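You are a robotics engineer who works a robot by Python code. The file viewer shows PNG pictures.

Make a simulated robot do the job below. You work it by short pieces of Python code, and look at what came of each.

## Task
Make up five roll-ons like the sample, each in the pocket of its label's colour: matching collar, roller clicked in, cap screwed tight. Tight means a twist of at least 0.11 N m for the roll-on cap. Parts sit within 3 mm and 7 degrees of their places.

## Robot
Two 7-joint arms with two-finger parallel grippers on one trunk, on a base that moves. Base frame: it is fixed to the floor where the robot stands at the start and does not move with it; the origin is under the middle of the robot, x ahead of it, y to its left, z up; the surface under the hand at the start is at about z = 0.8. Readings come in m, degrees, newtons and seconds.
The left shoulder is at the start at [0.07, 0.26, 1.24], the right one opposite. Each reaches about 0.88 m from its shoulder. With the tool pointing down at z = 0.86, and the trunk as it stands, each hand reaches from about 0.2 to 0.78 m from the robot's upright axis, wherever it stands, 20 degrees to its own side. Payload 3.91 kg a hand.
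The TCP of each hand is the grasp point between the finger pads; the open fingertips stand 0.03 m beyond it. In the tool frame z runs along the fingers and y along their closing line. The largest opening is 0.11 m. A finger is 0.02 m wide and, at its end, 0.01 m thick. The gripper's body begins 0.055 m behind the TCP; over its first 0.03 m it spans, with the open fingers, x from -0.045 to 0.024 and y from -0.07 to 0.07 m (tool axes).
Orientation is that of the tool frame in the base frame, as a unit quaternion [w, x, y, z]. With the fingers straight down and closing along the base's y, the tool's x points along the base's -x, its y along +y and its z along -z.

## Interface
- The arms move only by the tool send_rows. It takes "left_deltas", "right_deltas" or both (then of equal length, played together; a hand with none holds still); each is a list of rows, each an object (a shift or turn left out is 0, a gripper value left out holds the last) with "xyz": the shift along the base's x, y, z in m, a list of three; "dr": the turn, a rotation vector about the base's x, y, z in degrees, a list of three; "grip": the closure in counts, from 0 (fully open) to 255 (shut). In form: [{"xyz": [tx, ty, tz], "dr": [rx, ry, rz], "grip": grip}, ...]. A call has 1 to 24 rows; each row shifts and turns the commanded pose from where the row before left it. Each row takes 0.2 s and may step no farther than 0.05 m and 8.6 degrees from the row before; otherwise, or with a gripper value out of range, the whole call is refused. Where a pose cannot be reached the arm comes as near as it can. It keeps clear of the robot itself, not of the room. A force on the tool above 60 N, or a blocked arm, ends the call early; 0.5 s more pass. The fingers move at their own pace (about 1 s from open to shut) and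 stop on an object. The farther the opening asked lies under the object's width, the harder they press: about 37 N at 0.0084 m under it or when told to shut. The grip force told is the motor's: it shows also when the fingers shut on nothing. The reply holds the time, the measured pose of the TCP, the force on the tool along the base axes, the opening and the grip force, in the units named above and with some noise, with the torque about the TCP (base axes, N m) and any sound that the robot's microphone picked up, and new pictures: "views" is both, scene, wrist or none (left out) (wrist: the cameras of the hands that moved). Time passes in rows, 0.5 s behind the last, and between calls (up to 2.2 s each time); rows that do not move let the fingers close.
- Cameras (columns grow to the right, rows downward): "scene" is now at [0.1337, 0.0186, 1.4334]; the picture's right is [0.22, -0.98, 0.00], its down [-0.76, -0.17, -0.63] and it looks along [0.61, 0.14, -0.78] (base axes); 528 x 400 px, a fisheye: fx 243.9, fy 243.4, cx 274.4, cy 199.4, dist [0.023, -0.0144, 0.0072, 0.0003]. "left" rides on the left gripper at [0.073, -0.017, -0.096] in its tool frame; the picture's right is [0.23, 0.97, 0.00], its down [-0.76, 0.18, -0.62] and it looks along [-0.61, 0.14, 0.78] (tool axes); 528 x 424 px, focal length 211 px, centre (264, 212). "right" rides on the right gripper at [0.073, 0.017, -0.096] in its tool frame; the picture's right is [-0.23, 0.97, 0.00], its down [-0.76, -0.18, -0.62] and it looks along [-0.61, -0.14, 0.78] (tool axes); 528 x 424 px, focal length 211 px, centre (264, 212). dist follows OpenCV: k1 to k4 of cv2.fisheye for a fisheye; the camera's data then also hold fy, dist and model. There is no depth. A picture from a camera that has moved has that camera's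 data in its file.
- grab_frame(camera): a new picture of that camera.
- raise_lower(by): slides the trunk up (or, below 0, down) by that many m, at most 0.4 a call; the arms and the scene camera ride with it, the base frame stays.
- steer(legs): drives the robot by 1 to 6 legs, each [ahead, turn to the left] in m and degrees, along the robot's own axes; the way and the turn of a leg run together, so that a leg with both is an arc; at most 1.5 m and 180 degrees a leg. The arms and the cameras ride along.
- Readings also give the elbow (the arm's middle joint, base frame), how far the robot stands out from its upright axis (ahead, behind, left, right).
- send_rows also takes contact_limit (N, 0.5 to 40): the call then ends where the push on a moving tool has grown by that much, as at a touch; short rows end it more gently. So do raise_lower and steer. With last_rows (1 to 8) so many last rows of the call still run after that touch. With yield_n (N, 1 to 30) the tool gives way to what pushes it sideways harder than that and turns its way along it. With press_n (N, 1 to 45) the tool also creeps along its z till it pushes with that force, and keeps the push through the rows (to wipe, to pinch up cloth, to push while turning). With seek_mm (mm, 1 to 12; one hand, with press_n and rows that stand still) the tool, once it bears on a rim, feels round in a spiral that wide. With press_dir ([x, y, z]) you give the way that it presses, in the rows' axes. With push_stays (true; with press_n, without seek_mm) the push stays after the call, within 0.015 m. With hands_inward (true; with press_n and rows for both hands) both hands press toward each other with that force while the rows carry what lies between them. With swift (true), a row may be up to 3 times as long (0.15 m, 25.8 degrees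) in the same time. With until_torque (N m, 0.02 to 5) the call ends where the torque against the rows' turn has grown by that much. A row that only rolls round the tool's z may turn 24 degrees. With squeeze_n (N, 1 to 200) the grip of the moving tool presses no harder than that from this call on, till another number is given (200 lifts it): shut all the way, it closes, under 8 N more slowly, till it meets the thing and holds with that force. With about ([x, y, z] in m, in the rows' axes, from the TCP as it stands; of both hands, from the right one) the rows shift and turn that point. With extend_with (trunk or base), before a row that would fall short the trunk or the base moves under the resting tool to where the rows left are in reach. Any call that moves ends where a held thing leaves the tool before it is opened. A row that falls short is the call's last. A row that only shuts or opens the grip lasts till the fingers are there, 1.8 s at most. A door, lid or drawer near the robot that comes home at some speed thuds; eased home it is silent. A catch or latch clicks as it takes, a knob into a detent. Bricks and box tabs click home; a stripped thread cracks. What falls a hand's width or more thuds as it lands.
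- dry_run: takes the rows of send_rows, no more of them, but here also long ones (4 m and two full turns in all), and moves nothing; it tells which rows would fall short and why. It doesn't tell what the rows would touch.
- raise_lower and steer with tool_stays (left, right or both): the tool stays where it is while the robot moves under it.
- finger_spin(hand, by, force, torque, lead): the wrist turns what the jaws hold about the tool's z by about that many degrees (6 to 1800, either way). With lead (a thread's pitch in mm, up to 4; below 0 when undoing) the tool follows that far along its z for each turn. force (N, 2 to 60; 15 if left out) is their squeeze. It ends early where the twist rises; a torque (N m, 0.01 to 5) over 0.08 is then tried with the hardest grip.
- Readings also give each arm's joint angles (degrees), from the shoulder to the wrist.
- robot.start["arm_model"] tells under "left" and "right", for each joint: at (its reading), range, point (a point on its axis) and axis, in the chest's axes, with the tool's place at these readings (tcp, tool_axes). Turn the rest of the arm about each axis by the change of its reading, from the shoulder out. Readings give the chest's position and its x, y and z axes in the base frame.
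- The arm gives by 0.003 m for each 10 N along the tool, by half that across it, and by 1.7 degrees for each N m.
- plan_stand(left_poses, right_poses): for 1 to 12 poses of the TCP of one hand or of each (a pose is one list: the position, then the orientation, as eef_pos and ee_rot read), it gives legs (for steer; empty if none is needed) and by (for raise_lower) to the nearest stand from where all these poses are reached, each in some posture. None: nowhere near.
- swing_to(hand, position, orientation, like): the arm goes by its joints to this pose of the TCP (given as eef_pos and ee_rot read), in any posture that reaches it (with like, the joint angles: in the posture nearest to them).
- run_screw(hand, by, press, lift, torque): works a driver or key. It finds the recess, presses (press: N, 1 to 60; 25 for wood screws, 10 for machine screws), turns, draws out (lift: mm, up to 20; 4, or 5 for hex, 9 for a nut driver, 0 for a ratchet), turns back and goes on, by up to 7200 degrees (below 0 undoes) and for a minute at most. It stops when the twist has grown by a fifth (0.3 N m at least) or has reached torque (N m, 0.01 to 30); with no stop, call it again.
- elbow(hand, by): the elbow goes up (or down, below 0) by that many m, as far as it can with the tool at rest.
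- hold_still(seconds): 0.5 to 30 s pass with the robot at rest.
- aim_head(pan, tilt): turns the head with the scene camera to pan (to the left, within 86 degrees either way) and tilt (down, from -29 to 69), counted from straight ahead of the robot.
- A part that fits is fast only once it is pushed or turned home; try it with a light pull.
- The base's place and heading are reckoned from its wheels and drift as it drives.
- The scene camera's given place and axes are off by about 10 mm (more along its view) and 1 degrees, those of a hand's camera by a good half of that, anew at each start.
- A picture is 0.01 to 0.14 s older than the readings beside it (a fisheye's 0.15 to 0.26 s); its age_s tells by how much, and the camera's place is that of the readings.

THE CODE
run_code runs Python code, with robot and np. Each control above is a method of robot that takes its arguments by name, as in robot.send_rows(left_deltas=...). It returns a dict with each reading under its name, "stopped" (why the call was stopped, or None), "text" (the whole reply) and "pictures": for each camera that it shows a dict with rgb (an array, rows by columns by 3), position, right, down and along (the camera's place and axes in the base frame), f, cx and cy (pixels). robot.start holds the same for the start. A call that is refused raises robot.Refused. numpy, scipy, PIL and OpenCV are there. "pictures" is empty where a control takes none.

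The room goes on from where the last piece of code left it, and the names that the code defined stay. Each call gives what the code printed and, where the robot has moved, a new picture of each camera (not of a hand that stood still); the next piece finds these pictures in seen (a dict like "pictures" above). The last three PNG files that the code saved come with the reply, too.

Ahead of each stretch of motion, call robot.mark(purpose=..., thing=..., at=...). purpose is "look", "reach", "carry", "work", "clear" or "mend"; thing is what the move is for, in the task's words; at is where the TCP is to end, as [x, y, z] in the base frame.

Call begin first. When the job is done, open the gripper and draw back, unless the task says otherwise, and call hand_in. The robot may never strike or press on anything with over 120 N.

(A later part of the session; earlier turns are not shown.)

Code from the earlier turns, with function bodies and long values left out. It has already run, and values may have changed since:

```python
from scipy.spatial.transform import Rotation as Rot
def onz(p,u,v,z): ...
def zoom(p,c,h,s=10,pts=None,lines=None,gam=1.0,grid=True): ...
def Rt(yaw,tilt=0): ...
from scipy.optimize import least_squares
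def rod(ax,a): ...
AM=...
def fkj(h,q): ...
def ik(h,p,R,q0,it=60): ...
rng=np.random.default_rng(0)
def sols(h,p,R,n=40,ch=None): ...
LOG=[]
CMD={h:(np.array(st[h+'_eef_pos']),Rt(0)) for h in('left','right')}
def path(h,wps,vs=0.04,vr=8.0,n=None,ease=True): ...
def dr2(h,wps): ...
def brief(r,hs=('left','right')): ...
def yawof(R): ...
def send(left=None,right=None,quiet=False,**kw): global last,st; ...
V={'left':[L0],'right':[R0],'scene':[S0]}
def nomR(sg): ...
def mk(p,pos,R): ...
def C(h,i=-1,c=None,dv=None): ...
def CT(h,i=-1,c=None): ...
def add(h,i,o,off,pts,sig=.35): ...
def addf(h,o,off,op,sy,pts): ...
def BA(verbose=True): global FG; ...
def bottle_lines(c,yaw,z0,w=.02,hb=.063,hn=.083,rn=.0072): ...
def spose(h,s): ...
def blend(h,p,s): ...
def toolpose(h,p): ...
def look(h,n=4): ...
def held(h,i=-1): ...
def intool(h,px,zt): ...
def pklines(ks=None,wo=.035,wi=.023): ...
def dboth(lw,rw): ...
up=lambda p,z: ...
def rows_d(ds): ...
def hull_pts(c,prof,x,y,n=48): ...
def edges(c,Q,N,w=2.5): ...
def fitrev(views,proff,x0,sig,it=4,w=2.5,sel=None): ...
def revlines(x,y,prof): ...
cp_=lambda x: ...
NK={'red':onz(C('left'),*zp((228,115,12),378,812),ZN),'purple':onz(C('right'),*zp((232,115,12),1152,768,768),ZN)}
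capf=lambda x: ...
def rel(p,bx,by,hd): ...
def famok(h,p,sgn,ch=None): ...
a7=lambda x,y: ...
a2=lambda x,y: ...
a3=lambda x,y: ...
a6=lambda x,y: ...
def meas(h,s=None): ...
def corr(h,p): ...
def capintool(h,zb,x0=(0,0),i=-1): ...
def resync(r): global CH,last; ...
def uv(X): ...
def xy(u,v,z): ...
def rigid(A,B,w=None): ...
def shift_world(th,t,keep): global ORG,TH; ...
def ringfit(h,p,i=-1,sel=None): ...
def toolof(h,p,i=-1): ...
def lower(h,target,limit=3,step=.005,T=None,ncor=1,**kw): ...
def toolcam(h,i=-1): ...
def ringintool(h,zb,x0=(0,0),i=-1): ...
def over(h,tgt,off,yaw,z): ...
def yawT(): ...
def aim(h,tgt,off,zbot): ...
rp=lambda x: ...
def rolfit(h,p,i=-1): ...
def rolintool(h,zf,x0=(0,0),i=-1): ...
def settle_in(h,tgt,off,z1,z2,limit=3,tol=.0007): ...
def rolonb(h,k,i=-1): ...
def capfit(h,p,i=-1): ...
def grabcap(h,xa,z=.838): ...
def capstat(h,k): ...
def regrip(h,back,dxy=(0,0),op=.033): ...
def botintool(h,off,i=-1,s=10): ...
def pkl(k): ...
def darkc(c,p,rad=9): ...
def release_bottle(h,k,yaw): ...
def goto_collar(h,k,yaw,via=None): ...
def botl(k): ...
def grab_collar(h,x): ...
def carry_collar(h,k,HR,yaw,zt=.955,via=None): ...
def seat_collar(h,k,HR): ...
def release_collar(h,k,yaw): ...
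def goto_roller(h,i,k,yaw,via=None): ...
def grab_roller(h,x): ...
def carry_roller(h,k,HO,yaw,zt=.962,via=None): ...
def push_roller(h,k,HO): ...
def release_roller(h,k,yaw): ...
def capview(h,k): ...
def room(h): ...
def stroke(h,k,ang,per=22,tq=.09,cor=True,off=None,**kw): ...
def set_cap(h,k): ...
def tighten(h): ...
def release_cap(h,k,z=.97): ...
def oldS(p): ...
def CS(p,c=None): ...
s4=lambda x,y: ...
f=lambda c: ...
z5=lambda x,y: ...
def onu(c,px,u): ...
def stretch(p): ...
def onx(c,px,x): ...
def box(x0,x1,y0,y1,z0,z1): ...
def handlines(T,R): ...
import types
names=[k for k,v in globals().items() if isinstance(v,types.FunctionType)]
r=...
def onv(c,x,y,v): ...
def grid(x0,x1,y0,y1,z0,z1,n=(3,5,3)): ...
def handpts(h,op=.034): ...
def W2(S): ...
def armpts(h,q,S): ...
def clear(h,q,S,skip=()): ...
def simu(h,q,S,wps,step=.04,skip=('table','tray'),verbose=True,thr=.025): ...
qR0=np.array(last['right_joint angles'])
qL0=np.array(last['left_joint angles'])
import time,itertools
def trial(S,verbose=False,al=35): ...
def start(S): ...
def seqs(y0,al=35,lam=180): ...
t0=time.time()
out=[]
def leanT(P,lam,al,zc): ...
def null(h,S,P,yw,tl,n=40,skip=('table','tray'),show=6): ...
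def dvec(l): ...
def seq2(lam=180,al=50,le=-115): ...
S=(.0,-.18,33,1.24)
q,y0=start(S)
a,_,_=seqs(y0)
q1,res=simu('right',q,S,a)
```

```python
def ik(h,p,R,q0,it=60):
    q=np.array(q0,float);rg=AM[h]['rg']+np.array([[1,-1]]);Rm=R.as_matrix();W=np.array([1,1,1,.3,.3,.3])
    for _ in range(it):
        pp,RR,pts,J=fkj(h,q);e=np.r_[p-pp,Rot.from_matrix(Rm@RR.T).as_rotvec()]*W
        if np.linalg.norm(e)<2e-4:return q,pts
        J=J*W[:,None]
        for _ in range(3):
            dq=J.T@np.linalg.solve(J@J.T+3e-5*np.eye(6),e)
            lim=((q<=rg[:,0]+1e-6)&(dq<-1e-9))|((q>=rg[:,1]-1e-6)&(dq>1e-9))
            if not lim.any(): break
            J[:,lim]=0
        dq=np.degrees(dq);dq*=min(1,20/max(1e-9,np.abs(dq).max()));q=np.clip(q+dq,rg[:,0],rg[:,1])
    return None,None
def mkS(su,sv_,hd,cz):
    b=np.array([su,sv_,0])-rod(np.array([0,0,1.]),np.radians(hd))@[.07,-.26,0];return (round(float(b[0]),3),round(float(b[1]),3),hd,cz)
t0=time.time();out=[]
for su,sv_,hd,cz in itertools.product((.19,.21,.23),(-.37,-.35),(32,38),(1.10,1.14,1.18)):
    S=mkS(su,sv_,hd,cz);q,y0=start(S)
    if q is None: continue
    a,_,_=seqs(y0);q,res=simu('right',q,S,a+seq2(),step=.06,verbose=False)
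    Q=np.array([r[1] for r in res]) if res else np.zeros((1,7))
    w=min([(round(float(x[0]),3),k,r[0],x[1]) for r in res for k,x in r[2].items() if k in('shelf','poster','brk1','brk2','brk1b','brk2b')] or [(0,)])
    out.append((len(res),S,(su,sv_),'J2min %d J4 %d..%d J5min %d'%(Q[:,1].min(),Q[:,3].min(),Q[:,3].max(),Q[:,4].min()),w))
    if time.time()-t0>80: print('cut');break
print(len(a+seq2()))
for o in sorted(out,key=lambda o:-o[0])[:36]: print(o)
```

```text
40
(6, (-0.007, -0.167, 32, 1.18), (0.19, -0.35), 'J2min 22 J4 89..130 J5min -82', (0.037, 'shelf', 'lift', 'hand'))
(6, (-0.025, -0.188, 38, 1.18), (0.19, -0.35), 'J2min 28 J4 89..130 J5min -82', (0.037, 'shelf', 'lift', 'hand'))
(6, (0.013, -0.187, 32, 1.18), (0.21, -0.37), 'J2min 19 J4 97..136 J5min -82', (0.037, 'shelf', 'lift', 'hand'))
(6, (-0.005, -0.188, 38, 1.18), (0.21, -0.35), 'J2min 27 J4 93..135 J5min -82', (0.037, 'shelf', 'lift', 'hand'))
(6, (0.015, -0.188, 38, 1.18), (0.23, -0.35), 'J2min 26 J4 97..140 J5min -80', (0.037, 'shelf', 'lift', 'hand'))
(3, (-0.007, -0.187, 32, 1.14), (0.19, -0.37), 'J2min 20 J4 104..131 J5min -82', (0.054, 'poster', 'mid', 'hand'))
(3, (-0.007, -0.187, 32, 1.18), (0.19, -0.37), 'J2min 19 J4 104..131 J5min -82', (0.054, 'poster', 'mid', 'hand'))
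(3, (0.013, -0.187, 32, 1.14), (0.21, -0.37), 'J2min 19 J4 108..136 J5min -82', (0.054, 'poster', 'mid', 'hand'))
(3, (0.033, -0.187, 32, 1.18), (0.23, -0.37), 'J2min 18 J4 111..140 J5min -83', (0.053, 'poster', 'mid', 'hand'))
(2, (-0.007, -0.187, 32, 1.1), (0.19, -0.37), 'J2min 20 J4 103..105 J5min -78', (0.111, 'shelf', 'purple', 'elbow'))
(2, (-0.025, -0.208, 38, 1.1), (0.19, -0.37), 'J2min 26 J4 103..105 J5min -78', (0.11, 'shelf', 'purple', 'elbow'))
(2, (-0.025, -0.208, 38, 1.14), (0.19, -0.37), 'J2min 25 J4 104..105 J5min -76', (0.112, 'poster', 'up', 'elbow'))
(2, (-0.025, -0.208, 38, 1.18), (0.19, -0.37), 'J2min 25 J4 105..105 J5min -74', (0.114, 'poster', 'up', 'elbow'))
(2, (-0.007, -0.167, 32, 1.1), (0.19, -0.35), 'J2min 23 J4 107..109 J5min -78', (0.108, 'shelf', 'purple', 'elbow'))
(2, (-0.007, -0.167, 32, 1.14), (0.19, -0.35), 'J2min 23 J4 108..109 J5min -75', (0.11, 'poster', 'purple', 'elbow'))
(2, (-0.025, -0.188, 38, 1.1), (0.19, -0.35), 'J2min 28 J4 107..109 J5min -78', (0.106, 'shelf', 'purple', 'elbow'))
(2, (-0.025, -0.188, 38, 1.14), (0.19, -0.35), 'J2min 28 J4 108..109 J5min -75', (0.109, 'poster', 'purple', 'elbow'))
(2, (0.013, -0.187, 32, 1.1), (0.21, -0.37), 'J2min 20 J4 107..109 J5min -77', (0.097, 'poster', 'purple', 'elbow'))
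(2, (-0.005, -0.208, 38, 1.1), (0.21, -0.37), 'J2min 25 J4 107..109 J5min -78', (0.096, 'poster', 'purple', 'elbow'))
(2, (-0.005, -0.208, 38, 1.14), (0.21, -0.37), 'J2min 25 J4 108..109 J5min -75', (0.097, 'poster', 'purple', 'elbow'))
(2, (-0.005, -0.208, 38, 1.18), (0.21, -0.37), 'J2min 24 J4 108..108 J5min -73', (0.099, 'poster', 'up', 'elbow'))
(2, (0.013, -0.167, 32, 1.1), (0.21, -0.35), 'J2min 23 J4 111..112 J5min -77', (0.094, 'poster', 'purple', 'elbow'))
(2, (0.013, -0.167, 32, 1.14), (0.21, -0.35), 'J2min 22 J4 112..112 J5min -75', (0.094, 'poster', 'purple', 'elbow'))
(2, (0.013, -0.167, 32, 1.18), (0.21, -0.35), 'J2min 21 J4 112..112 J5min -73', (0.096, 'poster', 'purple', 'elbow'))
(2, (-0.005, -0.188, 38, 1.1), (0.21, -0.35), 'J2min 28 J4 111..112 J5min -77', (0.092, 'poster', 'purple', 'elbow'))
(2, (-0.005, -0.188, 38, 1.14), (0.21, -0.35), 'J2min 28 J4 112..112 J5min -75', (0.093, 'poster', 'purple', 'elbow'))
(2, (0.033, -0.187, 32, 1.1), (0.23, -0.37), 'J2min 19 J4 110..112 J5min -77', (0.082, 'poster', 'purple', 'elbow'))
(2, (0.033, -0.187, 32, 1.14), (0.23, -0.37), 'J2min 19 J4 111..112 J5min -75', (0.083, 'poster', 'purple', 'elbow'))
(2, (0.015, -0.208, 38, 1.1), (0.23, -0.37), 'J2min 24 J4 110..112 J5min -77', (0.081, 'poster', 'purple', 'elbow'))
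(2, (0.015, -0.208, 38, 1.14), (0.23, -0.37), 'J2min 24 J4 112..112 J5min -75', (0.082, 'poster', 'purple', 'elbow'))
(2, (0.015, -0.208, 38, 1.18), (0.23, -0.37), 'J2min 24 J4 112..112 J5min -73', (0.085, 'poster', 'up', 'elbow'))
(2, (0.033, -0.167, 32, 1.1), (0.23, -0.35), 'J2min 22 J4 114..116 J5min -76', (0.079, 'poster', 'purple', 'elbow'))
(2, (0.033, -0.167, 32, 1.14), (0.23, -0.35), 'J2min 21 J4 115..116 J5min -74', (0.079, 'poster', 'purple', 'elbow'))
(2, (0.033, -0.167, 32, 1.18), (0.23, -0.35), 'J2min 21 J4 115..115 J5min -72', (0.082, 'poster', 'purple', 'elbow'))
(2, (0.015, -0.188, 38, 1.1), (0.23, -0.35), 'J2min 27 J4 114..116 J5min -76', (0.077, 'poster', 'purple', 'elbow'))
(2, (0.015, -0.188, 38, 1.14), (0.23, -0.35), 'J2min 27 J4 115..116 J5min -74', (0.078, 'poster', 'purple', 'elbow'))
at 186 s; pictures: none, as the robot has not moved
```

```python
BIG=('shelf','poster','brk1','brk2','brk1b','brk2b')
def summ(res):
    Q=np.array([r[1] for r in res]);w=min([(round(float(x[0]),3),k,r[0],x[1]) for r in res for k,x in r[2].items() if k in BIG])
    return 'J2 %d..%d J3min %d J4 %d..%d J5 %d..%d J7 %d..%d'%(Q[:,1].min(),Q[:,1].max(),Q[:,2].min(),Q[:,3].min(),Q[:,3].max(),Q[:,4].min(),Q[:,4].max(),Q[:,6].min(),Q[:,6].max()),w
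def seqY(y0):
    return [('purple',(.51,-.053,.93),y0,0),('up',(.51,-.053,.97),y0-120,0),('mid',(.55,-.4,.96),-140,-5),('ybot',(.599,-.705,.87),180,-10),('lift',(.59,-.70,.95),180,-10),
     ('mid',(.55,-.4,.97),-110,-10),('mid2',(.56,0,.97),-30,-10),('ypk',(.511,.163,.96),0,-10),('ypk',(.511,.163,.885),0,-10),('up',(.53,.15,.96),-40,0),('ycol',(.618,.113,.84),-60,0),('up',(.511,.163,.97),-60,0),('rol',(.66,.023,.85),-60,0),('up',(.511,.163,.98),-60,0),
     ('mid',(.55,-.3,.97),-100,0),('capD',(.587,-.641,.84),-130,0),('mid',(.55,-.3,.97),-60,0),('yneck',(.511,.163,.97),-20,0),('yneck',(.511,.163,.92),-20,0)]
def startq(S,tgt=(.51,-.053,.96),dyaw=-20):
    p,R,_,_=fkj('right',qR0);A,t=W2(S);R=Rot.from_matrix(R);q=qR0
    for a in np.linspace(.2,1,5):
        q,_=ik('right',p+(A.T@(np.array(tgt)-t)-p)*a,Rot.from_euler('z',dyaw*a,degrees=True)*R,q)
        if q is None: return None,None
    return q,yawof(Rot.from_matrix(A)*R)+dyaw
t0=time.time();out=[]
for su,sv_,hd,cz in itertools.product((.21,.24),(-.33,-.30),(28,36,44,52),(1.24,1.28)):
    S=mkS(su,sv_,hd,cz);q,y0=startq(S)
    if q is None: continue
    q,res=simu('right',q,S,seqY(y0),step=.06,verbose=False)
    out.append((len(res),S,(su,sv_),*summ(res)))
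print(len(seqY(0)))
for o in sorted(out,key=lambda o:-o[0]): print(o)
```

```text
19
(19, (0.026, -0.133, 28, 1.24), (0.21, -0.33), 'J2 -14..107 J3min -125 J4 32..130 J5 -83..-58 J7 -171..5', (0.008, 'poster', 'capD', 'J5'))
(19, (0.026, -0.133, 28, 1.28), (0.21, -0.33), 'J2 -16..106 J3min -132 J4 19..127 J5 -82..-46 J7 -171..3', (0.01, 'poster', 'capD', 'J5'))
(19, (0.001, -0.161, 36, 1.24), (0.21, -0.33), 'J2 -6..115 J3min -125 J4 32..130 J5 -83..-52 J7 -171..-2', (0.008, 'poster', 'capD', 'J5'))
(19, (0.001, -0.161, 36, 1.28), (0.21, -0.33), 'J2 -8..114 J3min -130 J4 20..127 J5 -83..-43 J7 -171..-4', (0.011, 'poster', 'capD', 'J5'))
(19, (-0.021, -0.192, 44, 1.28), (0.21, -0.33), 'J2 0..123 J3min -129 J4 20..127 J5 -83..-40 J7 -171..-12', (0.011, 'poster', 'capD', 'J5'))
(19, (-0.038, -0.225, 52, 1.28), (0.21, -0.33), 'J2 7..131 J3min -132 J4 21..127 J5 -83..-42 J7 -171..-20', (0.011, 'poster', 'capD', 'J5'))
(19, (0.026, -0.103, 28, 1.24), (0.21, -0.3), 'J2 -7..107 J3min -125 J4 46..130 J5 -83..-58 J7 -171..5', (0.009, 'poster', 'capD', 'J5'))
(19, (0.026, -0.103, 28, 1.28), (0.21, -0.3), 'J2 -9..106 J3min -134 J4 39..127 J5 -82..-46 J7 -171..3', (0.01, 'poster', 'capD', 'J5'))
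(19, (0.001, -0.131, 36, 1.24), (0.21, -0.3), 'J2 0..114 J3min -127 J4 47..130 J5 -82..-48 J7 -171..-1', (0.008, 'poster', 'capD', 'J5'))
(19, (0.001, -0.131, 36, 1.28), (0.21, -0.3), 'J2 -1..114 J3min -130 J4 40..127 J5 -82..-41 J7 -171..-3', (0.012, 'poster', 'capD', 'J5'))
(19, (-0.021, -0.162, 44, 1.24), (0.21, -0.3), 'J2 5..122 J3min -143 J4 47..130 J5 -82..-35 J7 -171..-9', (0.014, 'poster', 'capD', 'J5'))
(19, (-0.021, -0.162, 44, 1.28), (0.21, -0.3), 'J2 6..123 J3min -133 J4 41..127 J5 -82..-44 J7 -168..-11', (0.011, 'poster', 'capD', 'J5'))
(19, (-0.038, -0.195, 52, 1.24), (0.21, -0.3), 'J2 14..127 J3min -132 J4 47..130 J5 -83..-16 J7 -171..-17', (0.019, 'poster', 'capD', 'J5'))
(19, (-0.038, -0.195, 52, 1.28), (0.21, -0.3), 'J2 14..130 J3min -134 J4 40..127 J5 -81..-45 J7 -171..-19', (0.011, 'poster', 'capD', 'J5'))
(19, (0.056, -0.133, 28, 1.24), (0.24, -0.33), 'J2 -12..112 J3min -120 J4 45..136 J5 -83..-59 J7 -169..12', (0.007, 'poster', 'capD', 'J5'))
(19, (0.056, -0.133, 28, 1.28), (0.24, -0.33), 'J2 -14..111 J3min -128 J4 36..133 J5 -83..-46 J7 -171..10', (0.009, 'poster', 'capD', 'J5'))
(19, (0.031, -0.161, 36, 1.24), (0.24, -0.33), 'J2 -4..119 J3min -124 J4 44..137 J5 -83..-52 J7 -171..4', (0.006, 'poster', 'capD', 'J5'))
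(19, (0.031, -0.161, 36, 1.28), (0.24, -0.33), 'J2 -6..119 J3min -125 J4 37..134 J5 -83..-42 J7 -169..2', (0.009, 'poster', 'capD', 'J5'))
(19, (0.009, -0.192, 44, 1.28), (0.24, -0.33), 'J2 0..128 J3min -128 J4 39..133 J5 -83..-42 J7 -166..-5', (0.009, 'poster', 'capD', 'J5'))
(19, (-0.008, -0.225, 52, 1.28), (0.24, -0.33), 'J2 9..136 J3min -131 J4 40..133 J5 -83..-46 J7 -166..-13', (0.009, 'poster', 'capD', 'J5'))
(19, (0.056, -0.103, 28, 1.24), (0.24, -0.3), 'J2 -6..111 J3min -123 J4 54..137 J5 -83..-52 J7 -171..13', (0.008, 'poster', 'capD', 'J5'))
(19, (0.056, -0.103, 28, 1.28), (0.24, -0.3), 'J2 -8..111 J3min -132 J4 51..134 J5 -82..-45 J7 -166..10', (0.01, 'poster', 'capD', 'J5'))
(19, (0.031, -0.131, 36, 1.28), (0.24, -0.3), 'J2 0..120 J3min -128 J4 52..134 J5 -82..-44 J7 -164..3', (0.01, 'poster', 'capD', 'J5'))
(19, (0.009, -0.162, 44, 1.28), (0.24, -0.3), 'J2 6..128 J3min -132 J4 52..134 J5 -83..-49 J7 -163..-4', (0.009, 'poster', 'capD', 'J5'))
(19, (-0.008, -0.195, 52, 1.24), (0.24, -0.3), 'J2 14..131 J3min -127 J4 55..137 J5 -83..-18 J7 -171..-10', (0.016, 'poster', 'capD', 'J5'))
(19, (-0.008, -0.195, 52, 1.28), (0.24, -0.3), 'J2 15..135 J3min -132 J4 51..134 J5 -81..-47 J7 -166..-12', (0.009, 'poster', 'capD', 'J5'))
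(14, (-0.038, -0.225, 52, 1.24), (0.21, -0.33), 'J2 9..130 J3min -125 J4 33..130 J5 -82..-53 J7 -171..-18', (0.03, 'shelf', 'mid', 'hand'))
(6, (-0.021, -0.192, 44, 1.24), (0.21, -0.33), 'J2 36..120 J3min -120 J4 85..130 J5 -74..-11 J7 -130..-10', (0.03, 'shelf', 'mid', 'hand'))
(6, (0.009, -0.192, 44, 1.24), (0.24, -0.33), 'J2 34..124 J3min -119 J4 90..136 J5 -72..-13 J7 -124..-3', (0.03, 'shelf', 'mid', 'hand'))
(2, (-0.008, -0.225, 52, 1.24), (0.24, -0.33), 'J2 42..44 J3min -122 J4 117..119 J5 -72..-65 J7 -132..-11', (0.073, 'poster', 'up', 'elbow'))
(2, (0.031, -0.131, 36, 1.24), (0.24, -0.3), 'J2 30..32 J3min -118 J4 122..124 J5 -71..-65 J7 -116..5', (0.069, 'poster', 'purple', 'elbow'))
(2, (0.009, -0.162, 44, 1.24), (0.24, -0.3), 'J2 38..40 J3min -120 J4 121..124 J5 -71..-65 J7 -124..-2', (0.071, 'poster', 'purple', 'elbow'))
at 186 s; pictures: none, as the robot has not moved
```

```python
SY=(0.0,-.19,42,1.28);q,y0=startq(SY);qY,res=simu('right',q,SY,seqY(y0))
def retrunk(q,dz):
    p,R,_,_=fkj('right',q)
    for f_ in np.linspace(.25,1,4):
        q,_=ik('right',p-[0,0,dz*f_],Rot.from_matrix(R),q)
        if q is None: return None
    return q
def seqB(lam=180,al=50,le=-115):
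    B=leanT((.817,-.771),lam,al,.844);d=dvec(lam);Pk=leanT((.51,.019),0,al,.856);E=leanT((.83,-.343),le,al,.81);N=leanT((.51,.019),-30,al,.899)
    b=[('mid',(.54,-.25,.95),-100,-25),('mid2',(.6,-.55,.92),-160,-al),('bpre',B+d*.05+[0,0,.05],lam,-al),('bbot',B,lam,-al),('blift',B+[0,.0,.03],lam,-al),('bout',(.74,-.69,.91),lam,-al),('mid2',(.6,-.55,.93),-150,-al),('mid',(.53,-.2,.97),-70,-al),('bpk',Pk+[0,0,.1],0,-al),('bpk',Pk,0,-al),('up',(.56,0.02,.96),-30,-10),
       ('bcol',(.618,.061,.84),-70,0),('up',(.51,.019,.96),-70,0),('rol',(.66,-.043,.85),-70,0),('up',(.51,.019,.96),-70,0)]
    e=[('mid',(.54,-.25,.95),-90,-25),('mid2',(.6,-.46,.92),le,-al),('epre',E+dvec(le)*.07+[0,0,.05],le,-al),('E',E,le,-al),('epost',E+dvec(le)*.07+[0,0,.05],le,-al),('mid2',(.6,-.46,.92),le,-al),('mid',(.52,-.25,.96),-70,-al),('bneck',N+[0,0,.04],-30,-al),('bneck',N,-30,-al),('vert',(.51,.019,.93),-30,0),('vert2',(.51,.019,.93),-180,0)]
    return b+e
out=[]
for su,sv_,hd,cz in itertools.product((.2,.23,.26),(-.44,-.40,-.36),(15,22,30),(1.12,1.16,1.2)):
    S=mkS(su,sv_,hd,cz);q,y0=startq(S,(.51,.0,.96),-40)
    if q is None: continue
    q,res=simu('right',q,S,seqB(),step=.07,verbose=False)
    if res: out.append((len(res),S,(su,sv_),*summ(res)))
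print(len(seqB()))
for o in sorted(out,key=lambda o:(-o[0],-o[-1][0]))[:25]: print(o)
```

```text
purple    [  97   32 -121  111  -62   -4 -128] elb [ 0.59 -0.24  1.31] ro purple:1(hand)
up        [  97   34 -110  113  -73   -1   -7] elb [ 0.6  -0.26  1.31] ro purple:3(hand)
mid       [ 104   99 -115  131  -78  -12  -56] elb [ 0.46 -0.63  1.26] 
ybot      [ 107  121 -123   79  -60   -5  -89] elb [ 0.33 -0.69  1.21] dwhite:24(hand)
lift      [  97  124 -104   88  -72   -5  -84] elb [ 0.31 -0.7   1.25] 
mid       [  98  103 -108  130  -74   -8  -92] elb [ 0.44 -0.65  1.26] 
mid2      [  95   33 -110   93  -66   11 -138] elb [ 0.6  -0.25  1.3 ] 
ypk       [  94    0 -120   54  -65   31 -170] elb [ 0.49 -0.06  1.29] ro green:17(hand)
ypk       [  87   -3 -126   46  -58   31 -171] elb [ 0.47 -0.05  1.24] ro red:23(hand) ro green:24(hand)
up        [  93    4 -111   60  -73   13 -130] elb [ 0.5  -0.08  1.29] ro green:16(hand)
ycol      [  78   -1 -122   26  -64   22 -133] elb [ 0.48 -0.07  1.19] ro green:16(hand)
up        [  89    2 -100   56  -81    5 -114] elb [ 0.5  -0.07  1.27] ro green:13(hand)
rol       [  79   20 -107   50  -67    5 -135] elb [ 0.56 -0.17  1.2 ] ro green:11(hand) orange:19(hand)
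up        [  90    2  -99   56  -82    5 -114] elb [ 0.5  -0.07  1.27] ro green:11(hand)
mid       [ 88  77 -99 131 -82  -7 -75] elb [ 0.55 -0.53  1.27] 
capD      [  76  104 -126   87  -41    6 -113] elb [ 0.43 -0.66  1.28] poster:10(J5) plate:22(hand)
mid       [  86   77  -96  131  -83   -7 -115] elb [ 0.55 -0.53  1.27] poster:15(J5)
yneck     [  91    2 -104   57  -79    8 -152] elb [ 0.5  -0.07  1.28] 
yneck     [  86    0 -106   53  -75    6 -154] elb [ 0.49 -0.06  1.24] ro red:22(hand) ro green:22(hand)
26
(26, (0.009, -0.21, 30, 1.12), (0.2, -0.4), 'J2 -9..122 J3min -146 J4 47..133 J5 -68..-2 J7 -154..25', (-0.002, 'poster', 'epre', 'J5'))
(26, (0.009, -0.21, 30, 1.16), (0.2, -0.4), 'J2 -10..122 J3min -143 J4 42..133 J5 -69..-2 J7 -157..21', (-0.002, 'poster', 'epost', 'fore'))
(26, (0.038, -0.145, 22, 1.12), (0.2, -0.36), 'J2 -9..117 J3min -145 J4 59..135 J5 -66..-5 J7 -159..28', (-0.002, 'poster', 'epre', 'J5'))
(26, (0.038, -0.145, 22, 1.16), (0.2, -0.36), 'J2 -9..117 J3min -142 J4 56..134 J5 -64..0 J7 -161..27', (-0.002, 'poster', 'epre', 'J5'))
(26, (0.038, -0.185, 22, 1.12), (0.2, -0.4), 'J2 -17..113 J3min -140 J4 43..133 J5 -81..-21 J7 -161..17', (-0.003, 'shelf', 'epost', 'J5'))
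(26, (0.038, -0.145, 22, 1.2), (0.2, -0.36), 'J2 -10..115 J3min -143 J4 51..133 J5 -66..6 J7 -163..24', (-0.003, 'shelf', 'bpk', 'J5'))
(26, (0.009, -0.17, 30, 1.2), (0.2, -0.36), 'J2 -2..123 J3min -145 J4 50..133 J5 -68..11 J7 -165..26', (-0.003, 'shelf', 'bpk', 'J5'))
(26, (0.038, -0.185, 22, 1.16), (0.2, -0.4), 'J2 -18..112 J3min -142 J4 37..133 J5 -83..-11 J7 -164..16', (-0.004, 'shelf', 'epost', 'J5'))
(26, (0.065, -0.127, 15, 1.12), (0.2, -0.36), 'J2 -15..109 J3min -136 J4 58..135 J5 -79..-19 J7 -167..21', (-0.004, 'shelf', 'epost', 'J5'))
(26, (0.009, -0.17, 30, 1.16), (0.2, -0.36), 'J2 -2..126 J3min -146 J4 56..134 J5 -63..7 J7 -159..28', (-0.004, 'poster', 'epre', 'J5'))
(26, (0.009, -0.21, 30, 1.2), (0.2, -0.4), 'J2 -12..119 J3min -145 J4 34..131 J5 -78..1 J7 -159..16', (-0.005, 'poster', 'epost', 'fore'))
(26, (0.065, -0.127, 15, 1.16), (0.2, -0.36), 'J2 -15..108 J3min -138 J4 54..134 J5 -81..-10 J7 -169..20', (-0.005, 'shelf', 'epost', 'J5'))
(26, (0.009, -0.17, 30, 1.12), (0.2, -0.36), 'J2 -2..126 J3min -146 J4 57..135 J5 -78..0 J7 -153..28', (-0.005, 'poster', 'epre', 'J5'))
(26, (0.038, -0.185, 22, 1.2), (0.2, -0.4), 'J2 -21..109 J3min -146 J4 29..131 J5 -83..-2 J7 -166..14', (-0.006, 'shelf', 'bneck', 'J5'))
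(26, (0.065, -0.127, 15, 1.2), (0.2, -0.36), 'J2 -16..105 J3min -141 J4 50..133 J5 -82..-2 J7 -170..18', (-0.006, 'shelf', 'epost', 'J5'))
(26, (0.095, -0.127, 15, 1.2), (0.23, -0.36), 'J2 -14..109 J3min -134 J4 59..139 J5 -81..-1 J7 -170..25', (-0.009, 'shelf', 'bpk', 'J5'))
(26, (0.068, -0.145, 22, 1.2), (0.23, -0.36), 'J2 -9..119 J3min -138 J4 60..139 J5 -65..4 J7 -162..31', (-0.009, 'shelf', 'bpk', 'J5'))
(26, (0.039, -0.17, 30, 1.2), (0.23, -0.36), 'J2 0..128 J3min -145 J4 59..139 J5 -74..2 J7 -171..28', (-0.009, 'shelf', 'bpk', 'J5'))
(26, (0.039, -0.21, 30, 1.2), (0.23, -0.4), 'J2 -9..123 J3min -139 J4 46..137 J5 -74..0 J7 -162..24', (-0.011, 'shelf', 'bpk', 'J5'))
(26, (0.068, -0.185, 22, 1.2), (0.23, -0.4), 'J2 -16..113 J3min -138 J4 43..138 J5 -83..-1 J7 -167..21', (-0.012, 'shelf', 'bpk', 'J5'))
(11, (0.065, -0.167, 15, 1.12), (0.2, -0.4), 'J2 -17..105 J3min -139 J4 47..133 J5 -67..-22 J7 -166..-68', (-0.001, 'shelf', 'bpk', 'J5'))
(11, (0.009, -0.25, 30, 1.12), (0.2, -0.44), 'J2 -7..117 J3min -144 J4 35..137 J5 -68..-23 J7 -152..-64', (-0.002, 'shelf', 'bpk', 'J5'))
(11, (0.065, -0.207, 15, 1.12), (0.2, -0.44), 'J2 -22..101 J3min -143 J4 36..136 J5 -68..-22 J7 -157..-64', (-0.003, 'shelf', 'bpk', 'J5'))
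(11, (0.038, -0.225, 22, 1.12), (0.2, -0.44), 'J2 -16..108 J3min -144 J4 33..137 J5 -68..-23 J7 -157..-64', (-0.003, 'shelf', 'bpk', 'J5'))
(11, (0.065, -0.167, 15, 1.16), (0.2, -0.4), 'J2 -18..104 J3min -142 J4 42..133 J5 -64..-14 J7 -168..-71', (-0.004, 'shelf', 'bpk', 'J5'))
at 186 s; pictures: none, as the robot has not moved
```

```python
od=last['robot x, y, heading'];S0=(*uv([od[0],od[1]]),od[2]-yawT(),1.2362);print(S0)
def legs_path(S,legs,n=12):
    u,v,hd,cz=S;out=[]
    for L,a in legs:
        for i in range(n):
            hm=np.radians(hd+a/n/2);u+=L/n*np.cos(hm);v+=L/n*np.sin(hm);hd+=a/n;out.append((u,v,hd,cz))
    return out
goal=(0.0,-.195,43)
a1=-25;s=least_squares(lambda x:np.array(legs_path(S0,[(x[0],a1),(x[1],goal[2]-S0[2]-a1)])[-1][:2])-goal[:2],[.26,-.1]);LEGS=[[float(s.x[0]),a1],[float(s.x[1]),float(goal[2]-S0[2]-a1)]];print(LEGS)
def moveq(h,q,P,dyaw):
    p,R,_,_=fkj(h,q);R=Rot.from_matrix(R)
    for a in np.linspace(.125,1,8):
        q,_=ik(h,p+(np.array(P)-p)*a,Rot.from_euler('z',dyaw*a,degrees=True)*R,q)
        if q is None: return None
    return q
for P,dy in(((.35,.35,-.25),-30),((.34,.32,-.24),-30),((.33,.34,-.22),-45)):
    qL=moveq('left',qL0,P,dy);print(P,qL if qL is None else qL.round(),None if qL is None else fkj('left',qL)[2][3])
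    if qL is None: continue
    w={}
    for S in legs_path(S0[:3]+(1.272,),LEGS)+[(0,-.195,31,1.14),(0,-.195,43,1.14)]:
        for k,x in clear('left',qL,S).items():
            if k not in w or x[0]<w[k][0]: w[k]=(x[0],x[1],np.round(S,2))
    print([(k,round(x[0]*1e3),x[1],x[2]) for k,x in sorted(w.items(),key=lambda a:a[1][0])[:4]])
Sg=goal+(1.272,);A,t=W2(Sg);PR=A.T@(np.array([.51,-.053,.99])-t);print('right',PR)
for dy in(0,10,20):
    qR=moveq('right',qR0,PR,dy);print(dy,qR.round())
w={}
for S in legs_path(S0[:3]+(1.272,),LEGS):
    for k,x in clear('right',qR,S).items():
        if k not in w or x[0]<w[k][0]: w[k]=(x[0],x[1],np.round(S,2))
print([(k,round(x[0]*1e3),x[1],x[2]) for k,x in sorted(w.items(),key=lambda a:a[1][0])[:4]])
print(np.round(legs_path(S0,LEGS,3),3))
```

```text
(np.float64(-0.03084705935852032), np.float64(0.024878073889267653), np.float64(-51.666483453575), 1.2362)
[[0.2762381713289634, -25], [-0.11164189091557711, 119.666483453575]]
(0.35, 0.35, -0.25) [ 115.  -19.  121.  141.   59.   -1. -136.] [0.4088 0.1625 0.1403]
[('handle', 17, 'hand', array([ 0.02, -0.18, 23.06,  1.27])), ('lwall', 33, 'hand', array([ 0.  , -0.19, 43.  ,  1.27])), ('poster', 36, 'hand', array([  0.08,  -0.2 , -56.72,   1.27])), ('shelf', 43, 'hand', array([  0.08,  -0.2 , -46.75,   1.27]))]
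(0.34, 0.32, -0.24) None None
(0.33, 0.34, -0.22) None None
right [ 0.4698 -0.244  -0.282 ]
0 [ 107.   33. -120.  116.  -65.    3. -144.]
10 [ 107.   33. -121.  116.  -64.    3. -154.]
20 [ 108.   33. -122.  116.  -63.    3. -164.]
[('ro purple', 47, 'hand', array([ 0.  , -0.19, 43.  ,  1.27])), ('poster', 62, 'hand', array([ 0.02, -0.18, 13.08,  1.27])), ('shelf', 79, 'hand', array([ 0.02, -0.18, 13.08,  1.27])), ('pn0 a', 85, 'hand', array([ 0.02, -0.18, 13.08,  1.27]))]
[[  0.021  -0.051 -60.      1.236]
 [  0.061  -0.134 -68.333   1.236]
 [  0.089  -0.222 -76.666   1.236]
 [  0.068  -0.191 -36.778   1.236]
 [  0.033  -0.18    3.111   1.236]
 [ -0.002  -0.195  43.      1.236]]
at 186 s; pictures: none, as the robot has not moved
```

```python
def sweepclear(h,q,Ss):
    w={}
    for S in Ss:
        for k,x in clear(h,q,S).items():
            if k not in w or x[0]<w[k][0]: w[k]=(x[0],x[1],np.round(S,2))
    return [(k,round(x[0]*1e3),x[1],x[2].tolist()) for k,x in sorted(w.items(),key=lambda a:a[1][0])[:4]]
Ss=legs_path(S0[:3]+(1.272,),LEGS)+[(0,-.195,31,1.14),(0,-.195,43,1.14)]
hd0=od[2];Rb=rod(np.array([0,0,1.]),np.radians(hd0));ch=np.array(last['chest position'])
for P,dy in(((.30,.38,-.12),-30),((.28,.36,-.08),-30),((.26,.36,-.05),-30),((.22,.38,-.05),-15),((.3,.33,-.08),-40)):
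    qL=moveq('left',qL0,P,dy);print(P,qL if qL is None else qL.round(),None if qL is None else fkj('left',qL)[2][3])
    if qL is None: continue
    print('  ',sweepclear('left',qL,Ss))
    print('  ',dboth([(Rb@P+ch,yawof(CMD['left'][1])+dy)],[(Rb@PR+ch,yawof(CMD['right'][1])+18)]))
```

```text
(0.3, 0.38, -0.12) None None
(0.28, 0.36, -0.08) None None
(0.26, 0.36, -0.05) None None
(0.22, 0.38, -0.05) None None
(0.3, 0.33, -0.08) None None
at 186 s; pictures: none, as the robot has not moved
```

```python
yl=yawof(CMD['left'][1])
for P,dy in(((.32,.37,-.2),-30),((.30,.38,-.12),-30),((.28,.38,-.08),-30),((.26,.36,-.02),-30),((.2,.42,-.05),-15),((.34,.33,-.1),-40)):
    s=[x for x in sols('left',P,Rt(yl-hd0+dy),60,np.zeros(3)) if x[0][2]>60]
    print(P,[x[0].round().astype(int).tolist() for x in s[::max(1,len(s)//3)]])
    print('  ',dr2('left',[(Rb@P+ch,yl+dy)]))
```

```text
(0.32, 0.37, -0.2) []
   left hand would fall short: row 1 (row 1: joint 3, 4 at its end (1 is at the shoulder); short by 0.03 m and 7.0 degrees; the last pose is in reach with the trunk moved by 0.05 m; with extend_with the robot looks for a place from which the rows are in reach)
(0.3, 0.38, -0.12) []
   left hand would fall short: row 1 (row 1: joint 3, 4 at its end (1 is at the shoulder); short by 0.087 m and 15.0 degrees; the last pose is in reach with the trunk moved by -0.05 m; with extend_with the robot looks for a place from which the rows are in reach)
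(0.28, 0.38, -0.08) []
   left hand would fall short: row 1 (row 1: joint 3, 4 at its end (1 is at the shoulder); short by 0.135 m and 20.0 degrees; the last pose is in reach with the trunk moved by -0.05 m; with extend_with the robot looks for a place from which the rows are in reach)
(0.26, 0.36, -0.02) []
   left hand would fall short: row 1 (row 1: joint 3, 4 at its end (1 is at the shoulder); short by 0.204 m and 23.0 degrees; the last pose is in reach with the trunk moved by -0.05 m; with extend_with the robot looks for a place from which the rows are in reach)
(0.2, 0.42, -0.05) []
   left hand would fall short: row 1 (row 1: joint 4 at its end (1 is at the shoulder); short by 0.179 m and 11.0 degrees; the last pose is in reach with the trunk moved by -0.05 m; with extend_with the robot looks for a place from which the rows are in reach)
(0.34, 0.33, -0.1) [[157, -16, 142, 142, 29, 25, -139], [159, -13, 146, 142, 25, 25, -139], [159, -13, 146, 142, 25, 25, -139], [159, -13, 146, 142, 25, 25, -139]]
   every row is in reach
at 186 s; pictures: scene
```

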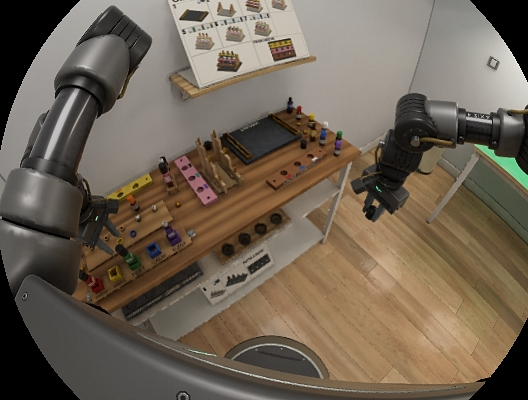

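```python
goal=(-0.01,-.22,47);Sg=goal+(1.275,)
for a1 in(-25,-32):
    s=least_squares(lambda x:np.array(legs_path(S0,[(x[0],a1),(x[1],goal[2]-S0[2]-a1)])[-1][:2])-goal[:2],[.26,-.1]);LEGS=[[float(s.x[0]),a1],[float(s.x[1]),float(goal[2]-S0[2]-a1)]];print(LEGS)
    Ss=legs_path(S0[:3]+(1.275,),LEGS)+[goal[:2]+(32,1.14),goal+(1.14,)]
    PL=(.355,.35,-.24);qL=moveq('left',qL0,PL,-50);print(qL.round(),sweepclear('left',qL,Ss))
    A,t=W2(Sg);PR=A.T@(np.array([.51,-.053,.99])-t);qR=moveq('right',qR0,PR,16);print(PR,qR.round(),sweepclear('right',qR,Ss[:-2]))
print(dboth([(Rb@PL+ch,yl-50)],[(Rb@PR+ch,yawof(CMD['right'][1])+16)]))
yy=yawof(CMD['right'][1])+16-hd0+goal[2];print('yaw table',yy)
def seqY2(y0):
    return [('purple',(.51,-.053,.925),y0,0),('purple',(.51,-.053,.92),y0-120,0),('up',(.51,-.053,.97),y0-120,0),('mid',(.55,-.4,.955),-140,-5),('ybot',(.599,-.705,.87),180,-10),('lift',(.59,-.70,.95),180,-10),
     ('mid',(.55,-.4,.96),-130,-10),('mid2',(.56,0,.97),-90,-10),('ypk',(.511,.163,.96),-90,-10),('ypk',(.511,.163,.885),-90,-10),('up',(.53,.15,.96),-90,0),('ycol',(.618,.113,.84),-90,0),('up',(.511,.163,.97),-90,0),('rol',(.66,.023,.85),-90,0),('up',(.511,.163,.98),-90,0),
     ('mid',(.55,-.3,.96),-100,0),('capD',(.587,-.641,.84),-130,0),('mid',(.55,-.3,.96),-60,0),('yneck',(.511,.163,.97),0,0),('yneck',(.511,.163,.92),0,0)]
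simu('right',qR,Sg,seqY2(yy));
# the robot's own dry run of the same, emulated from the present stand
def emu(S,seq):
    A,t=W2(S);return [(Rb@(A.T@(np.array(P)-t))+ch,Rt(yw-S[2]+hd0,tl)) for _,P,yw,tl in seq]
sq_=seqY2(yy);print(dr2('right',emu(Sg,sq_[:15])));print(dr2('right',emu(Sg,sq_[:1]+sq_[13:])))
```

```text
[[0.3074615086509226, -25], [-0.14174111950590357, 123.666483453575]]
[ 117.  -19.  121.  140.   58.    1. -155.] [('poster', 28, 'hand', [0.09, -0.23, -56.06, 1.27]), ('shelf', 34, 'hand', [0.09, -0.22, -45.75, 1.27]), ('handle', 39, 'hand', [0.01, -0.21, 26.39, 1.27]), ('lwall', 60, 'J5', [-0.0, -0.21, 36.69, 1.27])]
[ 0.4768 -0.2664 -0.285 ] [ 108.   35. -123.  115.  -63.    4. -164.] [('ro purple', 47, 'hand', [-0.01, -0.22, 47.0, 1.27]), ('poster', 50, 'hand', [0.02, -0.2, 16.08, 1.27]), ('shelf', 64, 'hand', [0.02, -0.2, 16.08, 1.27]), ('pn0 b', 81, 'hand', [0.02, -0.2, 16.08, 1.27])]
[[0.3016874616187896, -32], [-0.12185087438729213, 130.66648345357498]]
[ 117.  -19.  121.  140.   58.    1. -155.] [('handle', 42, 'hand', [0.01, -0.21, 25.22, 1.27]), ('poster', 43, 'hand', [0.07, -0.22, -51.0, 1.27]), ('shelf', 55, 'hand', [0.07, -0.22, -51.0, 1.27]), ('lwall', 62, 'J5', [-0.0, -0.21, 36.11, 1.27])]
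[ 0.4768 -0.2664 -0.285 ] [ 108.   35. -123.  115.  -63.    4. -164.] [('ro purple', 47, 'hand', [-0.01, -0.22, 47.0, 1.27]), ('poster', 52, 'hand', [0.02, -0.2, 14.33, 1.27]), ('shelf', 70, 'hand', [0.02, -0.2, 14.33, 1.27]), ('pn0 a', 83, 'hand', [0.01, -0.21, 25.22, 1.27])]
every row is in reach
yaw table 17.748048557415487
purple    [ 100   34 -126  110  -59   -2 -168] elb [ 0.59 -0.24  1.31] ro purple:0(hand)
purple    [  93   37 -115  109  -67   -5  -50] elb [ 0.6  -0.25  1.28] ro purple:0(hand)
up        [  99   38 -113  113  -71    0  -47] elb [ 0.6  -0.26  1.31] ro purple:2(hand)
mid       [ 106  102 -116  132  -81  -12  -54] elb [ 0.47 -0.64  1.25] 
ybot      [ 109  128 -118   81  -65   -9  -90] elb [ 0.33 -0.7   1.19] dwhite:24(hand)
lift      [  99  129 -102   90  -76   -7  -83] elb [ 0.31 -0.71  1.23] 
mid       [ 104  107 -113  133  -77  -13  -68] elb [ 0.45 -0.66  1.24] 
mid2      [  98   39 -113  101  -62    0  -71] elb [ 0.6  -0.27  1.31] 
ypk       [  94   13 -112   72  -61    7  -71] elb [ 0.52 -0.11  1.29] ro green:19(hand)
ypk       [  87   10 -115   65  -55    5  -75] elb [ 0.51 -0.1   1.24] ro green:19(hand)
up        [  95    6 -118   59  -69   18  -78] elb [ 0.5  -0.08  1.29] 
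ycol      [  80    3 -132   30  -57   30  -94] elb [ 0.48 -0.07  1.19] ro green:19(hand)
up        [  94    4 -113   57  -73   16  -79] elb [ 0.49 -0.07  1.29] ro green:18(hand)
rol       [  84   22 -121   53  -59   15  -97] elb [ 0.56 -0.17  1.22] ro green:9(hand) orange:20(hand)
up        [  95    4 -113   57  -74   16  -79] elb [ 0.49 -0.07  1.3 ] ro green:9(hand)
mid       [  98   80 -112  130  -78   -8  -74] elb [ 0.56 -0.53  1.28] 
capD      [  94  113 -130   88  -53    0 -118] elb [ 0.4  -0.68  1.25] poster:7(J5) plate:22(hand)
mid       [  95   80 -108  130  -79   -8 -114] elb [ 0.56 -0.53  1.27] poster:12(J5)
yneck     [  94    4 -112   57  -73   15 -169] elb [ 0.49 -0.07  1.29] ro purple:22(hand) ro green:24(hand)
yneck     [  89    3 -114   53  -70   14 -171] elb [ 0.48 -0.06  1.26] ro red:23(hand) ro green:24(hand)
every row is in reach
every row is in reach
at 186 s; pictures: scene
```

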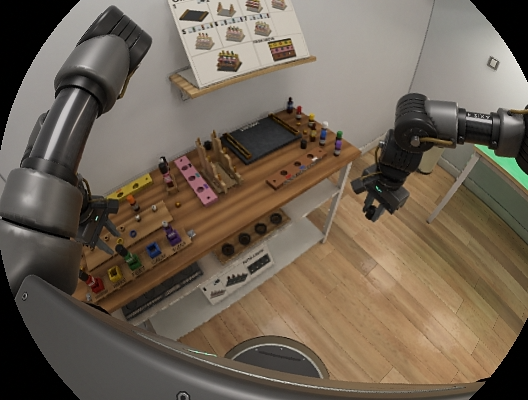

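```python
c=CS(V['scene'][-1])
print('leg foot',uv(onz(c,1287/3,667/3,0)),'top corner',uv(onz(c,1427/3,440/3,.76)),'edge',uv(onz(c,1580/3,560/3,.76)),'bin',uv(onz(c,1275/3,520/3,0)),'bench leg',uv(onz(c,972/3,727/3,0)))
print('wall floor',uv(onz(c,1330/3,505/3,0)),uv(onz(c,1580/3,680/3,0)))
pts=[]
for S in legs_path(S0[:3]+(1.275,),LEGS,4):
    Cc,rr,nm,P_=armpts('right',qR,S);print(np.round(S,2),'right elbow',P_[3].round(2),'wrist',P_[5].round(2))
zoom(c,(440,200),(88,150),5,gam=.8).save('a.png')
```

```text
leg foot [-0.0064 -1.5864] top corner [ 0.0395 -1.5753] edge [-0.3714 -1.6074] bin [ 0.2932 -2.0803] bench leg [ 0.446  -0.8089]
wall floor [ 0.1836 -2.3538] [-0.967  -2.5814]
[  0.01  -0.04 -59.67   1.27] right elbow [-0.19 -0.6   1.36] wrist [ 0.02 -0.58  1.18]
[  0.05  -0.1  -67.67   1.27] right elbow [-0.23 -0.63  1.36] wrist [-0.02 -0.65  1.18]
[  0.07  -0.18 -75.67   1.27] right elbow [-0.28 -0.66  1.36] wrist [-0.07 -0.7   1.18]
[  0.08  -0.25 -83.67   1.27] right elbow [-0.33 -0.68  1.36] wrist [-0.13 -0.75  1.18]
[  0.07  -0.22 -51.     1.27] right elbow [-0.04 -0.81  1.36] wrist [ 0.16 -0.76  1.18]
[  0.05  -0.21 -18.33   1.27] right elbow [ 0.27 -0.76  1.36] wrist [ 0.41 -0.61  1.18]
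[ 0.02 -0.2  14.33  1.27] right elbow [ 0.5  -0.55  1.36] wrist [ 0.54 -0.34  1.18]
[-0.01 -0.22 47.    1.27] right elbow [ 0.58 -0.25  1.36] wrist [ 0.51 -0.05  1.18]
at 186 s; pictures: a.png
```

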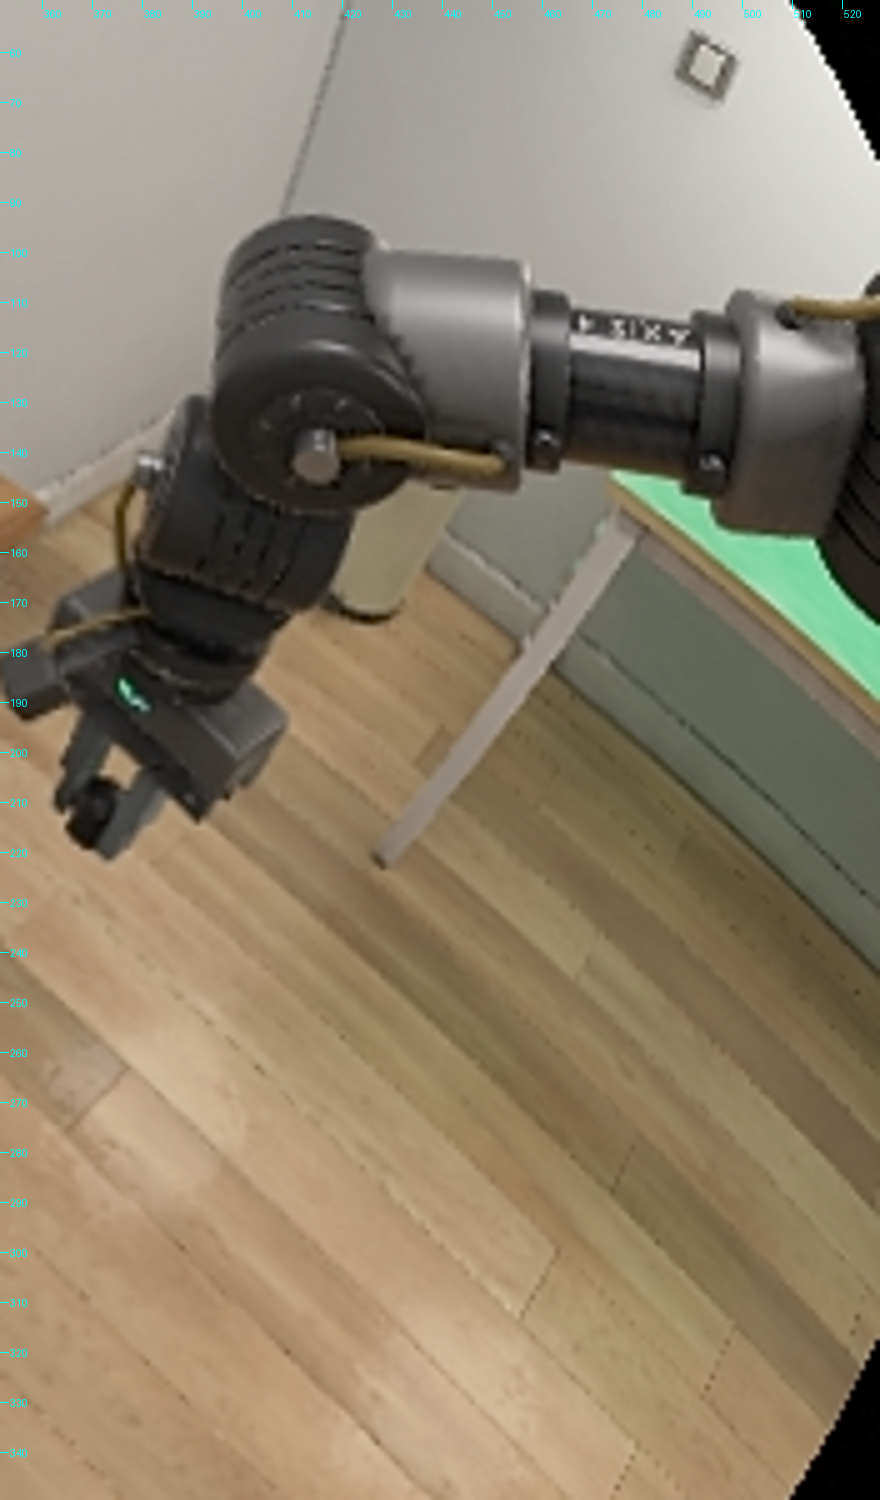

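```python
robot.mark(purpose='carry',thing='cap for the purple roll-on',at=[*NK['purple'][:2],.99])
L_=path('left',[(Rb@PL+ch,yl-50)],vs=.035);R_=path('right',[(Rb@PR+ch,yawof(CMD['right'][1])+16)],n=len(L_))
send(left=L_,right=R_)
r=robot.raise_lower(by=.038);resync(r);print(r['stopped'],r['chest position'],r['right_opening'])
r=robot.steer(legs=[LEGS[0]]);resync(r);print(r['text'])
def Snow():
    od=last['robot x, y, heading'];ch=last['chest position'];A=np.array(last['chest axes'])
    return (*map(float,uv(ch)),float(np.degrees(np.arctan2(A[0][1],A[0][0]))-yawT()),ch[2])
print(Snow())
```

```text
Traceback (most recent call last):
  File "code108", line 3, in <module>
    send(left=L_,right=R_)
    ~~~~^^^^^^^^^^^^^^^^^^
  File "code10", line 24, in send
    if not quiet: brief(r,[h for h,x in(('left',left),('right',right)) if x])
                  ~~~~~^^^^^^^^^^^^^^^^^^^^^^^^^^^^^^^^^^^^^^^^^^^^^^^^^^^^^^
  File "code10", line 4, in brief
    for h in hs: s+=f"\n {h}: p={r[h+'_eef_pos']} yaw={yawof(qR(r[h+'_ee_rot'])):.1f} F={r[h+'_ft_force']} T={r[h+'_torque']} op={r[h+'_opening']} gf={r[h+'_grip_force']} q={r[h+'_joint angles']}"
                                                             ~~^^^^^^^^^^^^^^^^
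TypeError: 'numpy.ndarray' object is not callable
at 188 s; pictures: scene, right, left
```

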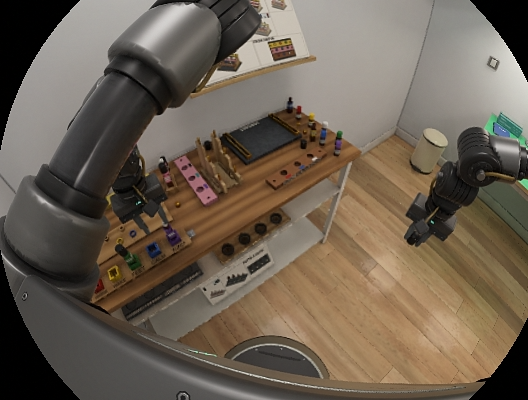

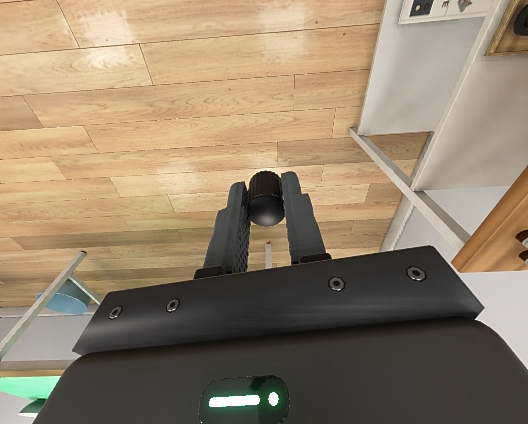

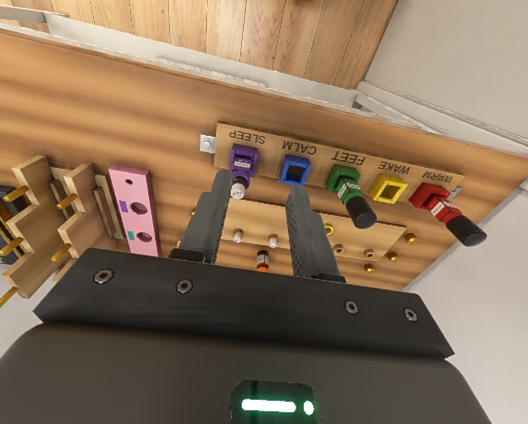

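```python
def qR(q): return Rot.from_quat([q[1],q[2],q[3],q[0]])
print([n for n in names if not isinstance(globals()[n],types.FunctionType)])
last=LOG[-1];brief(last,['left','right'])
assert not last['stopped']
r=robot.raise_lower(by=.038);resync(r);print(r['stopped'],r['chest position'],r['right_opening'])
r=robot.steer(legs=[LEGS[0]]);resync(r);print(r['text'])
def Snow():
    ch=last['chest position'];A=np.array(last['chest axes'])
    return (*map(float,uv(ch)),float(np.degrees(np.arctan2(A[0][1],A[0][0]))-yawT()),ch[2])
print(Snow())
```

```text
[]
t=188.1 stopped=None
 left: p=[0.4598, 0.0632, 0.9932] yaw=11.1 F=[-0.4, -0.8, -0.8] T=[-0.04, -0.02, 0.0] op=0.0399 gf=0.0 q=[116.5, -20.0, 120.7, 140.2, 57.7, 1.0, -153.7]
 right: p=[0.1651, -0.4944, 0.9524] yaw=-68.4 F=[-0.5, -0.2, 0.0] T=[-0.01, 0.02, 0.02] op=0.0239 gf=6.8 q=[107.7, 35.6, -122.6, 115.2, -64.4, 3.4, -164.3]
 left joints allow a turn about the tool's z of: [20.0, -320.0]
 right joints allow a turn about the tool's z of: [340.0, -10.0]
None [-0.0363, 0.013, 1.2752] 0.0239
t: 192.0
left_eef_pos: [0.5752, -0.4533, 1.0326]
left_ee_rot: [0.002, 0.191, 0.982, 0.0]
left_ft_force: [0.8, -0.1, 0.2]
left_torque: [-0.02, 0.0, -0.01]
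left_opening: 0.0399
left_grip_force: 0.1
left_joint angles: [116.9, -19.4, 121.6, 140.2, 56.9, 0.5, -154.3]
left_elbow: [0.4086, -0.5586, 1.4252]
right_eef_pos: [0.0243, -0.7603, 0.99]
right_ee_rot: [0.005, 0.773, 0.634, -0.002]
right_ft_force: [-0.3, 0.0, 0.5]
right_torque: [-0.03, -0.04, -0.01]
right_opening: 0.0239
right_grip_force: 7.5
right_joint angles: [107.9, 35.8, -123.2, 115.3, -63.6, 3.3, -164.3]
right_elbow: [-0.1841, -0.7337, 1.358]
trunk travel left (down, up): [-0.785, 0.155]
robot x, y, heading: [0.1307, -0.2249, -71.6]
stands out: [0.523, 0.284, 0.406, 0.538]
chest position: [0.1291, -0.2255, 1.2741]
chest axes: [[0.3139, -0.9495, 0.0005], [0.9495, 0.3139, -0.0002], [0.0001, 0.0005, 1.0]]
head pan, tilt: [12.5, 51.1]
(0.07582844154815227, -0.24610824957800717, -84.37285330442857, 1.2741)
at 192 s; pictures: scene, right, left
```

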